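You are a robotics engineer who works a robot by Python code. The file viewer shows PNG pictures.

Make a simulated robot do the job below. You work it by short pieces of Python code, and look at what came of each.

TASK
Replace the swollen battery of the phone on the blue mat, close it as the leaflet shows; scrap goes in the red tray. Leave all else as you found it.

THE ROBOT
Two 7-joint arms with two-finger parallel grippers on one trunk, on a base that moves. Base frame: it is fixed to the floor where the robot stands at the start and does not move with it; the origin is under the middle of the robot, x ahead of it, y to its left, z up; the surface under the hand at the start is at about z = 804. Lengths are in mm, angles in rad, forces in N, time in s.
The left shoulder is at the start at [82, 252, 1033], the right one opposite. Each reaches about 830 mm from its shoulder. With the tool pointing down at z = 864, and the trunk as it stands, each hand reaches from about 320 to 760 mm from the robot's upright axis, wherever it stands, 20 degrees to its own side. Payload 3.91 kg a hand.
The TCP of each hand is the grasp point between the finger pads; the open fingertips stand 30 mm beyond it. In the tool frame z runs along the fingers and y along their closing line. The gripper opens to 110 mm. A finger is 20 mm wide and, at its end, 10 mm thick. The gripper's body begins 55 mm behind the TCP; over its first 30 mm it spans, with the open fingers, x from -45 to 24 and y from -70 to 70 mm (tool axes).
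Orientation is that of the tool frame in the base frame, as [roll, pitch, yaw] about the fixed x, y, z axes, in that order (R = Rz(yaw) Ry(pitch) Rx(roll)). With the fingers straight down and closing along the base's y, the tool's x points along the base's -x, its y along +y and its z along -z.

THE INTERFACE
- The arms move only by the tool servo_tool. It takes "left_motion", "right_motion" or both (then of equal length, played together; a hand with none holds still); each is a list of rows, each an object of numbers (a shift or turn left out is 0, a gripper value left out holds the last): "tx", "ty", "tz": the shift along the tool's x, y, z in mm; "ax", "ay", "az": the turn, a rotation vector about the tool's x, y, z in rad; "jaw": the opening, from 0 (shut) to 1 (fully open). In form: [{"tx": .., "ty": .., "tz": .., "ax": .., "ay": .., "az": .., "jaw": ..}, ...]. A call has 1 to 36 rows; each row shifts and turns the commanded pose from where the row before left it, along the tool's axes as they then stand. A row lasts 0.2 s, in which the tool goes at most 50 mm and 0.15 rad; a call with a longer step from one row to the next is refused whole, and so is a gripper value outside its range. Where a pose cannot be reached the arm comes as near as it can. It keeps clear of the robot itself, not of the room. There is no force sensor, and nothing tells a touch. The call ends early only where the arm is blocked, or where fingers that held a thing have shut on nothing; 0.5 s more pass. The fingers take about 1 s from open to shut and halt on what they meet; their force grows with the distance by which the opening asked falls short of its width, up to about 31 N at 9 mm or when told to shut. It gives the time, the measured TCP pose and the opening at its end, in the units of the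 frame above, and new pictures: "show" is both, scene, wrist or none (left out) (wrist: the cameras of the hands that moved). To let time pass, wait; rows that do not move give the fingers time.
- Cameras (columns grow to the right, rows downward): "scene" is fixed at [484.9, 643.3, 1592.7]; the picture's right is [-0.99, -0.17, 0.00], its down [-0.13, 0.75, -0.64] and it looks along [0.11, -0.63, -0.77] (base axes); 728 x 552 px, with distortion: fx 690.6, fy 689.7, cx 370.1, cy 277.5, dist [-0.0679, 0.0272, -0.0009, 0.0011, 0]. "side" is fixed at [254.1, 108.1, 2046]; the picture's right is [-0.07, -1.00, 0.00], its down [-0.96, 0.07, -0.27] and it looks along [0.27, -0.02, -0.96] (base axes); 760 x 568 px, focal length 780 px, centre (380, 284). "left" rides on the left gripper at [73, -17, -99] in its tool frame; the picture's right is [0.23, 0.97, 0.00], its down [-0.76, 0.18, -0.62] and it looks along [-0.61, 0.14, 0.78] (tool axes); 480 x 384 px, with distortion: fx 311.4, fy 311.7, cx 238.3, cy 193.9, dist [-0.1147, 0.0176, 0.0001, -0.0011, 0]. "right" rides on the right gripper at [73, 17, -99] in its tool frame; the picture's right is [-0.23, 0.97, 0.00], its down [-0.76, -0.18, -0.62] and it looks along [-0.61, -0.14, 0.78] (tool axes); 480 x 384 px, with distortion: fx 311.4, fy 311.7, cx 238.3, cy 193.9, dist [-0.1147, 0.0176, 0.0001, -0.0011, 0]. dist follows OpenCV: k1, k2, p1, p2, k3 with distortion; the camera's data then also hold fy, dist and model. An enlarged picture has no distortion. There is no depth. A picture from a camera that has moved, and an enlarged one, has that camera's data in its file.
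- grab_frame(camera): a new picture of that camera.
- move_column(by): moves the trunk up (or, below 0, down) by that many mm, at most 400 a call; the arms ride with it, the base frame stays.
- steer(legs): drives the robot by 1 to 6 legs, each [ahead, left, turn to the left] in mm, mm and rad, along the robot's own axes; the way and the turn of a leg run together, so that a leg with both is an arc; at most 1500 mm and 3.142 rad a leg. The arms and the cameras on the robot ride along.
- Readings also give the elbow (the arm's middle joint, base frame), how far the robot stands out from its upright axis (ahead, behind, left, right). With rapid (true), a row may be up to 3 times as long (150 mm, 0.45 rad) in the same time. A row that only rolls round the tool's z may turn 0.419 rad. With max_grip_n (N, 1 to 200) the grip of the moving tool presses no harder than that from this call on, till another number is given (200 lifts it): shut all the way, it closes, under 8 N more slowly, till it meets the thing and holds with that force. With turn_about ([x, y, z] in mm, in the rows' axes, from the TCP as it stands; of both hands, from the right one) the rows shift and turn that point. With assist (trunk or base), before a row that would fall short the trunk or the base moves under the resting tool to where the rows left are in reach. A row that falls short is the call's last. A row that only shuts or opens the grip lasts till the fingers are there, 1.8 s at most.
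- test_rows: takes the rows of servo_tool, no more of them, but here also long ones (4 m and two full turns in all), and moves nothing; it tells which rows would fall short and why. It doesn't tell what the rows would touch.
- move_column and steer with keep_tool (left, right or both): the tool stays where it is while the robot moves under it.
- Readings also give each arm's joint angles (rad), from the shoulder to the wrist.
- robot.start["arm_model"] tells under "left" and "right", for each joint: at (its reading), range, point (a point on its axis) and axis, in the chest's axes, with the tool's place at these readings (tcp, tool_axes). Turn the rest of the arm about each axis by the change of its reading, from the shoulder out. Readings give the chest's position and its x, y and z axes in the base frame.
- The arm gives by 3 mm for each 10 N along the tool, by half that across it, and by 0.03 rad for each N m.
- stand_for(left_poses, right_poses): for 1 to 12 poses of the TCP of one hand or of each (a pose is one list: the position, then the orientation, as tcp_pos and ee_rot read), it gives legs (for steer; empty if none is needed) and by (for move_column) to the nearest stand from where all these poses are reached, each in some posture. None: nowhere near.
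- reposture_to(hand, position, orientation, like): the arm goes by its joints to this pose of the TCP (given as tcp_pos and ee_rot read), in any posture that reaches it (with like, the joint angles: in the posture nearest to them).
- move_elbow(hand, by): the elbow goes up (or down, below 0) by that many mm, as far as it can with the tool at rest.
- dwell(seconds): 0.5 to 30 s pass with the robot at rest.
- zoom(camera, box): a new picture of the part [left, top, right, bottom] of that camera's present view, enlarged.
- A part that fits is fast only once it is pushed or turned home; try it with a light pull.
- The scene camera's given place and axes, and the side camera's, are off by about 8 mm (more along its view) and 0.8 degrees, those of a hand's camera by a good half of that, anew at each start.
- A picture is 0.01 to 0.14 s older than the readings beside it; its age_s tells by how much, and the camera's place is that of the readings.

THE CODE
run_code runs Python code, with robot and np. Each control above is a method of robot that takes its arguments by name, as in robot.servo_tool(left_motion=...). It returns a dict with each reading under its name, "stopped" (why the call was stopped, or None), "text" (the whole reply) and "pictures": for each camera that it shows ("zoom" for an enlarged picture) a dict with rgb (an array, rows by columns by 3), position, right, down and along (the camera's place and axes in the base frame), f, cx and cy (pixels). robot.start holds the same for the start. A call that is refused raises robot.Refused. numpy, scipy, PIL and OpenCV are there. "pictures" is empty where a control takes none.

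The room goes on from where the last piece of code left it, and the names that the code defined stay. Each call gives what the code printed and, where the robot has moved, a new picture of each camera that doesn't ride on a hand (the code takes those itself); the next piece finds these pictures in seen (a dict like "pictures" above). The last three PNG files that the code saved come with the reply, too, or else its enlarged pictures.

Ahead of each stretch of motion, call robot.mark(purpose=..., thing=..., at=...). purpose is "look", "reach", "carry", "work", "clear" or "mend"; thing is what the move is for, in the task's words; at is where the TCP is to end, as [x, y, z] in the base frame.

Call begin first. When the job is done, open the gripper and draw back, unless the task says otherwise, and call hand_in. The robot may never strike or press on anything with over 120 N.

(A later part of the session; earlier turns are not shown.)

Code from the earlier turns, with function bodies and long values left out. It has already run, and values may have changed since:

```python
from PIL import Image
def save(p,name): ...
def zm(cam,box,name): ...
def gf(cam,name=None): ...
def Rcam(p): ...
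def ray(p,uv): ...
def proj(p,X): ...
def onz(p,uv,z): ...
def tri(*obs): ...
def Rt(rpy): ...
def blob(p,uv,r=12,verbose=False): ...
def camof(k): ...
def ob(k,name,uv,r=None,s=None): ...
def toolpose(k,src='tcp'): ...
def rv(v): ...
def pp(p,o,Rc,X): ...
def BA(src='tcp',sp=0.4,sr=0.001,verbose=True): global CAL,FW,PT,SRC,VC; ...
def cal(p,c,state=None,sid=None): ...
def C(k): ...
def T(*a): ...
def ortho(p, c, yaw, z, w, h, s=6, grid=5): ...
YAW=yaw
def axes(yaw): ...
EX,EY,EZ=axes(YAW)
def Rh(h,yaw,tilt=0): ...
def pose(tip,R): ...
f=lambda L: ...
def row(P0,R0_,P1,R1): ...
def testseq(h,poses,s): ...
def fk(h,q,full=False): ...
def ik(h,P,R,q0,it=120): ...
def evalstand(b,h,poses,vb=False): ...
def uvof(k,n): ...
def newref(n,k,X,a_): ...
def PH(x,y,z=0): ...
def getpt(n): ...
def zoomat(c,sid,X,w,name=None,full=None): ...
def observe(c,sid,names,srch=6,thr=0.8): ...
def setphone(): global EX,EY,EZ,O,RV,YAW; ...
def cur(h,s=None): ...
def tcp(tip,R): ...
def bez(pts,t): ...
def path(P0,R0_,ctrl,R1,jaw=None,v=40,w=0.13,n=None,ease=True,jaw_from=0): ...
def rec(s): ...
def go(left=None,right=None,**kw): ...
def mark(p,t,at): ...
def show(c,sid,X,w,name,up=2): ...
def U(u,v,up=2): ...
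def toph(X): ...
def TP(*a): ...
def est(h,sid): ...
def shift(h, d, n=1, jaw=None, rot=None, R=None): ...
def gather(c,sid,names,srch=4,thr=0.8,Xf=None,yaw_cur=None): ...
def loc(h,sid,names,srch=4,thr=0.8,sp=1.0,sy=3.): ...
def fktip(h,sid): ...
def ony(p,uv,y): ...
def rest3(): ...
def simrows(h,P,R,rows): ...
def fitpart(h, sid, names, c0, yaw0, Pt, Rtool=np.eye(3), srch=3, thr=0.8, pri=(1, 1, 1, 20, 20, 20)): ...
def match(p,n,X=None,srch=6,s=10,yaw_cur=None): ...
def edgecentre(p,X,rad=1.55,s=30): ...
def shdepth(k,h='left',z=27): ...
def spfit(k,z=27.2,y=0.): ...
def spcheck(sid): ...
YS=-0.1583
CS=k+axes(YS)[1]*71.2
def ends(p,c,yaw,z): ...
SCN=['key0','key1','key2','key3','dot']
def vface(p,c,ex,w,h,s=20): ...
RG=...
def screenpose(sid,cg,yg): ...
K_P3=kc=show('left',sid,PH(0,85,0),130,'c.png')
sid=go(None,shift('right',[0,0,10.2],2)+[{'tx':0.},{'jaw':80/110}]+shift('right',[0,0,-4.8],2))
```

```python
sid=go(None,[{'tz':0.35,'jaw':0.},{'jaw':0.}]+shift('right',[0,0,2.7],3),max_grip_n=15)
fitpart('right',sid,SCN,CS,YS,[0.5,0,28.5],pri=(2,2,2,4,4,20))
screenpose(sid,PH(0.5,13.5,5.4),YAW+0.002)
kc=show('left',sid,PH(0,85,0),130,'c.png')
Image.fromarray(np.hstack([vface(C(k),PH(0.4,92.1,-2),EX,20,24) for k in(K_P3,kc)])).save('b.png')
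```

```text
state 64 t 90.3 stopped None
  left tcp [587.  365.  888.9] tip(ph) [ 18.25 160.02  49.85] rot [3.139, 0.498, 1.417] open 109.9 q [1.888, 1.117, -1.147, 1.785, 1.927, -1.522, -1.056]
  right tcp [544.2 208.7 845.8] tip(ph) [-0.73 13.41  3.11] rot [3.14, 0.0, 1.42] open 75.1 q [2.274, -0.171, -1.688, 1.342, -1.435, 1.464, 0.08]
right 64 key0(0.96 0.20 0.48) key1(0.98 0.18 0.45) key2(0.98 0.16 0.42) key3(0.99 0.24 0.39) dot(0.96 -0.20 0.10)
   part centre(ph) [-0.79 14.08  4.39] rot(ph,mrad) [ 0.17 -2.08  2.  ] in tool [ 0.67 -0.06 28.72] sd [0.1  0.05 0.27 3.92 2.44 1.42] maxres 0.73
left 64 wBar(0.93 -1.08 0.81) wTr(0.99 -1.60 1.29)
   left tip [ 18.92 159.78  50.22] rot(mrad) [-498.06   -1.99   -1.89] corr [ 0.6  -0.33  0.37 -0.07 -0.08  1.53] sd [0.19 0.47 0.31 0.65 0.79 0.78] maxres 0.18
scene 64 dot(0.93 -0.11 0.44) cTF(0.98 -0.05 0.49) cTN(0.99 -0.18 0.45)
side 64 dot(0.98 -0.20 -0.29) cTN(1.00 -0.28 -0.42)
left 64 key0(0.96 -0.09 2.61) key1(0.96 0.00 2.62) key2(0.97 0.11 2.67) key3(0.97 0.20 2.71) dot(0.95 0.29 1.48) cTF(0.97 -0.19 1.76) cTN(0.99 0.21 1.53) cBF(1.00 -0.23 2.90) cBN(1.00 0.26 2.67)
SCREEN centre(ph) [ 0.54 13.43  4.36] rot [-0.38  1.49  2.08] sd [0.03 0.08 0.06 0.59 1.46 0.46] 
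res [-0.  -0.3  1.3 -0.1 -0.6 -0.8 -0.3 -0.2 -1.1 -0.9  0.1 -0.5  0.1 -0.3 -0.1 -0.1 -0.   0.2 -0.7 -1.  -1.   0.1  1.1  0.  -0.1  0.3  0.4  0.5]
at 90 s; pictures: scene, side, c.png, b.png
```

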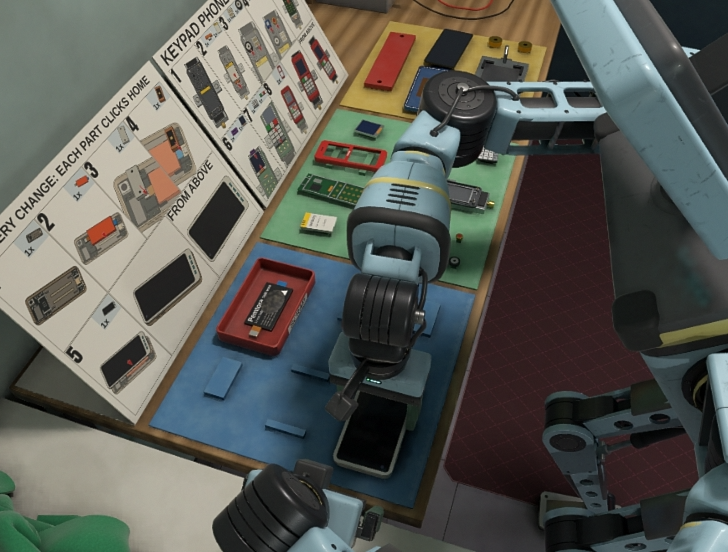

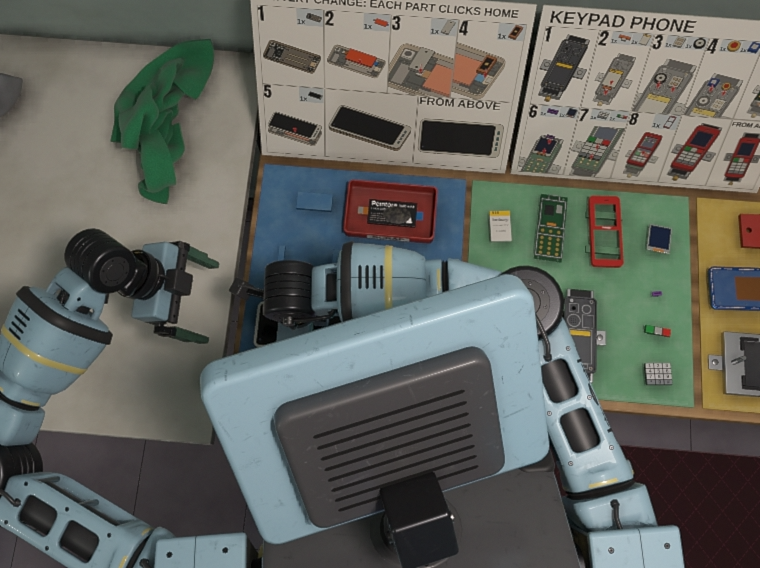

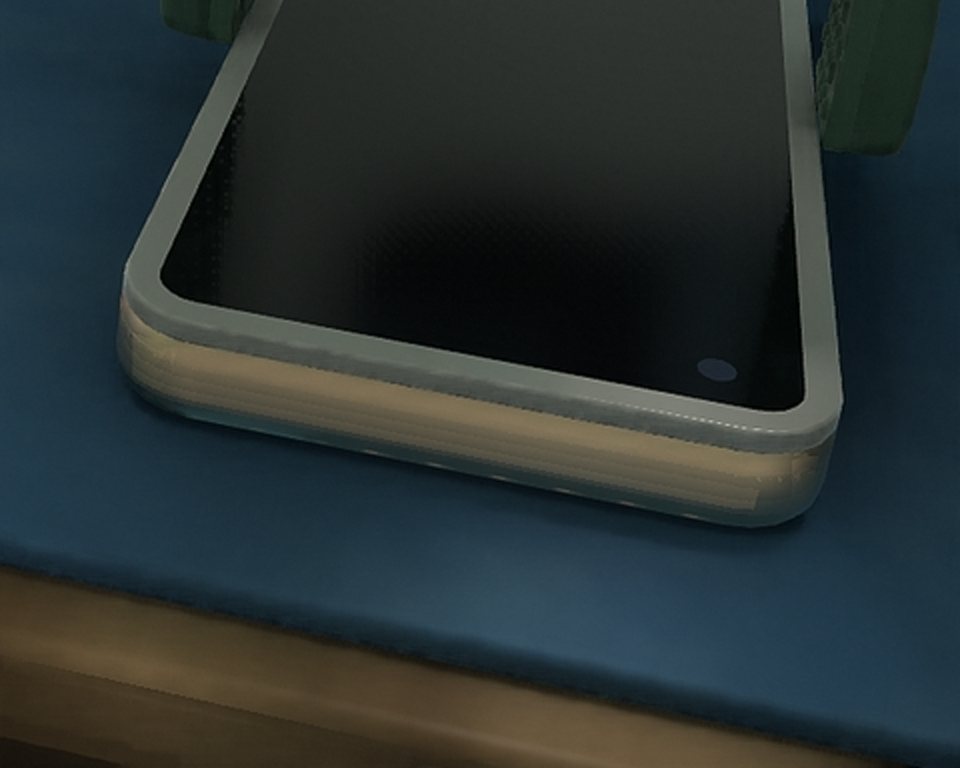

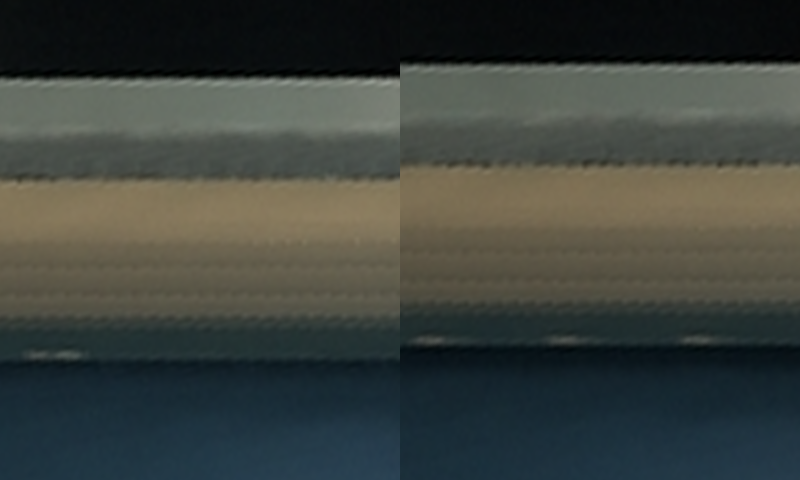

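```python
P,R=cur('right');tg=P+np.array([-15,-150,130.])
mark('clear','closed phone',tg)
P0=P-[0,0,2.3];P1=P+[0,0,18]
rows=shift('right',[0,0,-2.3],2)+[{'tx':0.},{'jaw':86/110}]+path(P0,R,[P1],R,n=1,jaw=110)+path(P1,R,[P1+[0,0,50],tg],R,v=42)
sid=go(None,rows)
screenpose(sid,PH(0.5,13.5,3.7),YAW+0.002)
kc=show('left',sid,PH(0,45,0),150,'c.png');a=zm('scene',[170,240,490,500],'a.png');b=zm('side',[235,160,475,360],'b.png')
```

```text
state 65 t 93.2 stopped None
  left tcp [586.9 365.  888.9] tip(ph) [ 18.15 160.01  49.85] rot [3.139, 0.498, 1.417] open 109.9 q [1.885, 1.117, -1.148, 1.784, 1.925, -1.518, -1.058]
  right tcp [529.   58.5 976.4] tip(ph) [   6.67 -137.31  133.71] rot [3.139, -0.002, 1.42] open 110.1 q [2.471, 0.284, -1.518, 1.78, -1.253, 1.641, 0.094]
left 65 wBar(1.00 -1.11 1.14) wTr(0.98 -1.69 1.93)
   left tip [ 18.8  159.68  50.34] rot(mrad) [-498.14   -1.94   -2.21] corr [ 0.57 -0.41  0.49 -0.15 -0.1   1.21] sd [0.19 0.48 0.32 0.66 0.79 0.78] maxres 0.19
scene 65 key0(0.96 0.34 -0.16) key1(0.98 0.32 -0.19) key2(0.99 0.24 -0.22) key3(0.99 0.33 -0.22) dot(0.98 0.27 -0.09) cTF(0.99 0.32 -0.02) cTN(0.99 0.20 -0.11) cBF(1.00 0.29 -0.13) cBN(1.00 0.24 -0.20)
side 65 dot(0.99 0.19 -0.26) cTF(1.00 0.26 -0.31) cTN(1.00 0.13 -0.31) cBF(1.00 0.23 -0.33)
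left 65 key0(0.95 0.20 0.03) key1(0.96 0.12 -0.21) key2(0.96 0.17 0.01) key3(0.97 0.21 0.01) dot(0.97 0.29 -0.08) cTF(0.99 0.38 0.12) cTN(0.99 0.20 0.06) cBF(1.00 0.17 0.25) cBN(1.00 0.11 0.26)
SCREEN centre(ph) [ 0.75 13.29  3.57] rot [-0.69  0.62  1.81] sd [0.03 0.05 0.05 0.52 1.46 0.41] 
res [ 0.9  0.2  0.7  0.4  0.   0.4  0.7  0.5  0.4 -0.4  1.1 -0.7 -0.3 -0.3  0.6 -0.1  0.   0.2 -0.1 -0.3 -0.4  0.3 -0.4 -0.7 -0.7  0.1  0.1  0.1  1.1
 -0.5  0.5  0.1  0.3  0.2  0.  -0.8 -2.3 -0.2  1.4  0.4  0.1  0.6  1.3  1.2]
at 93 s; pictures: scene, side, c.png, a.png, b.png
```

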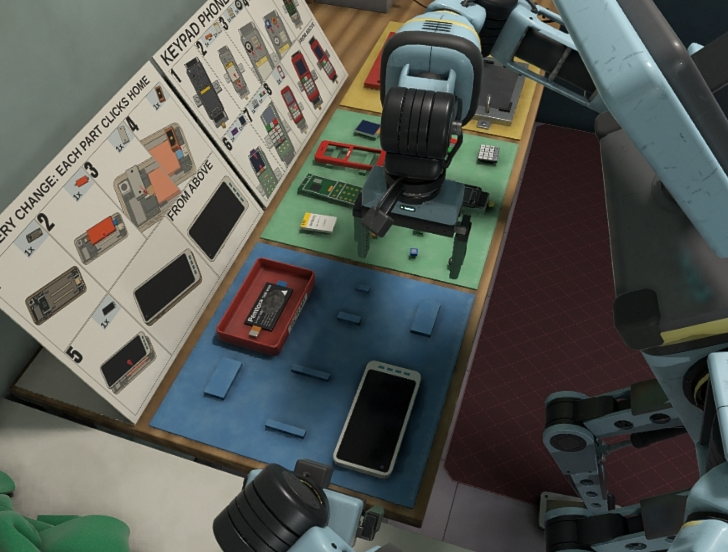

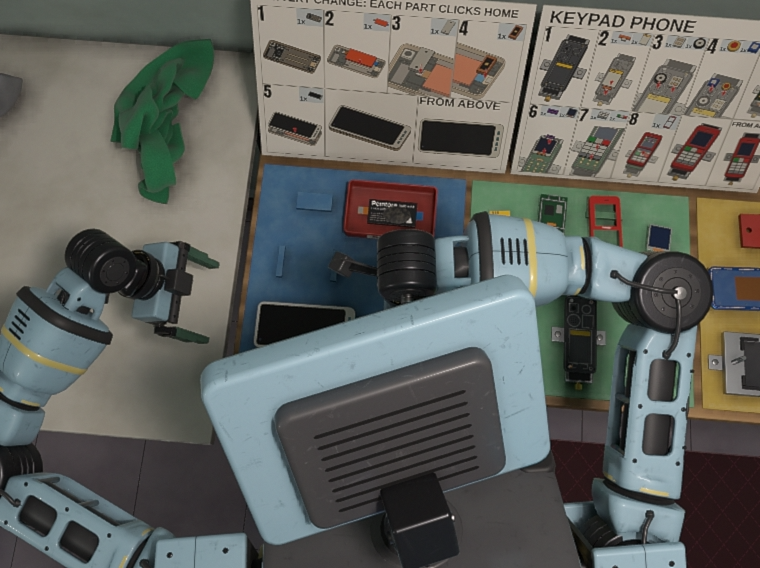

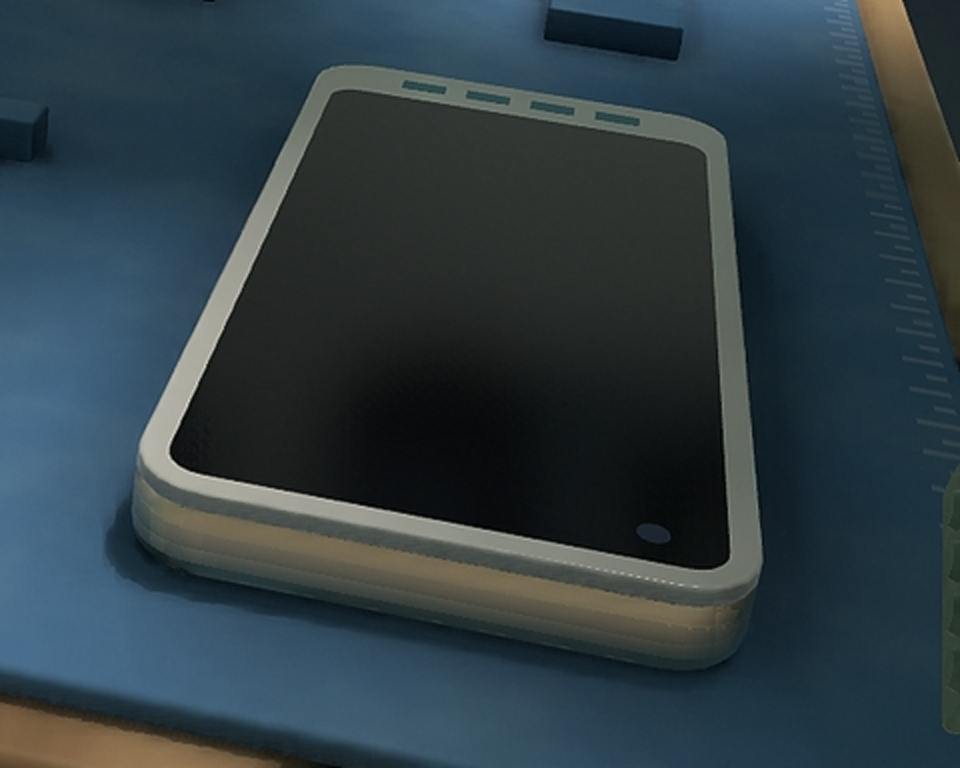

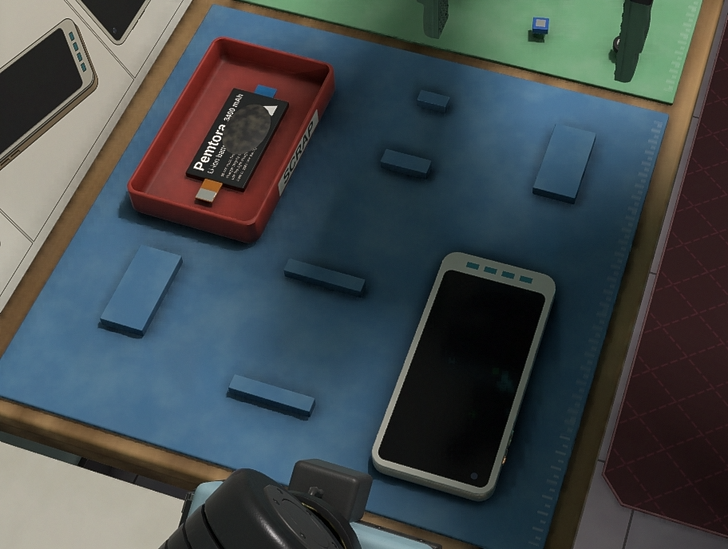

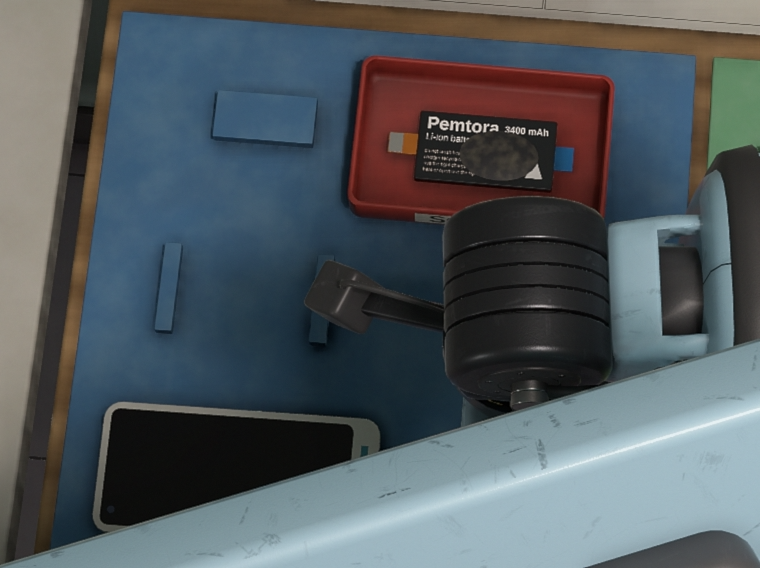

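Request:
hand_in()

```text
Handed in.
```

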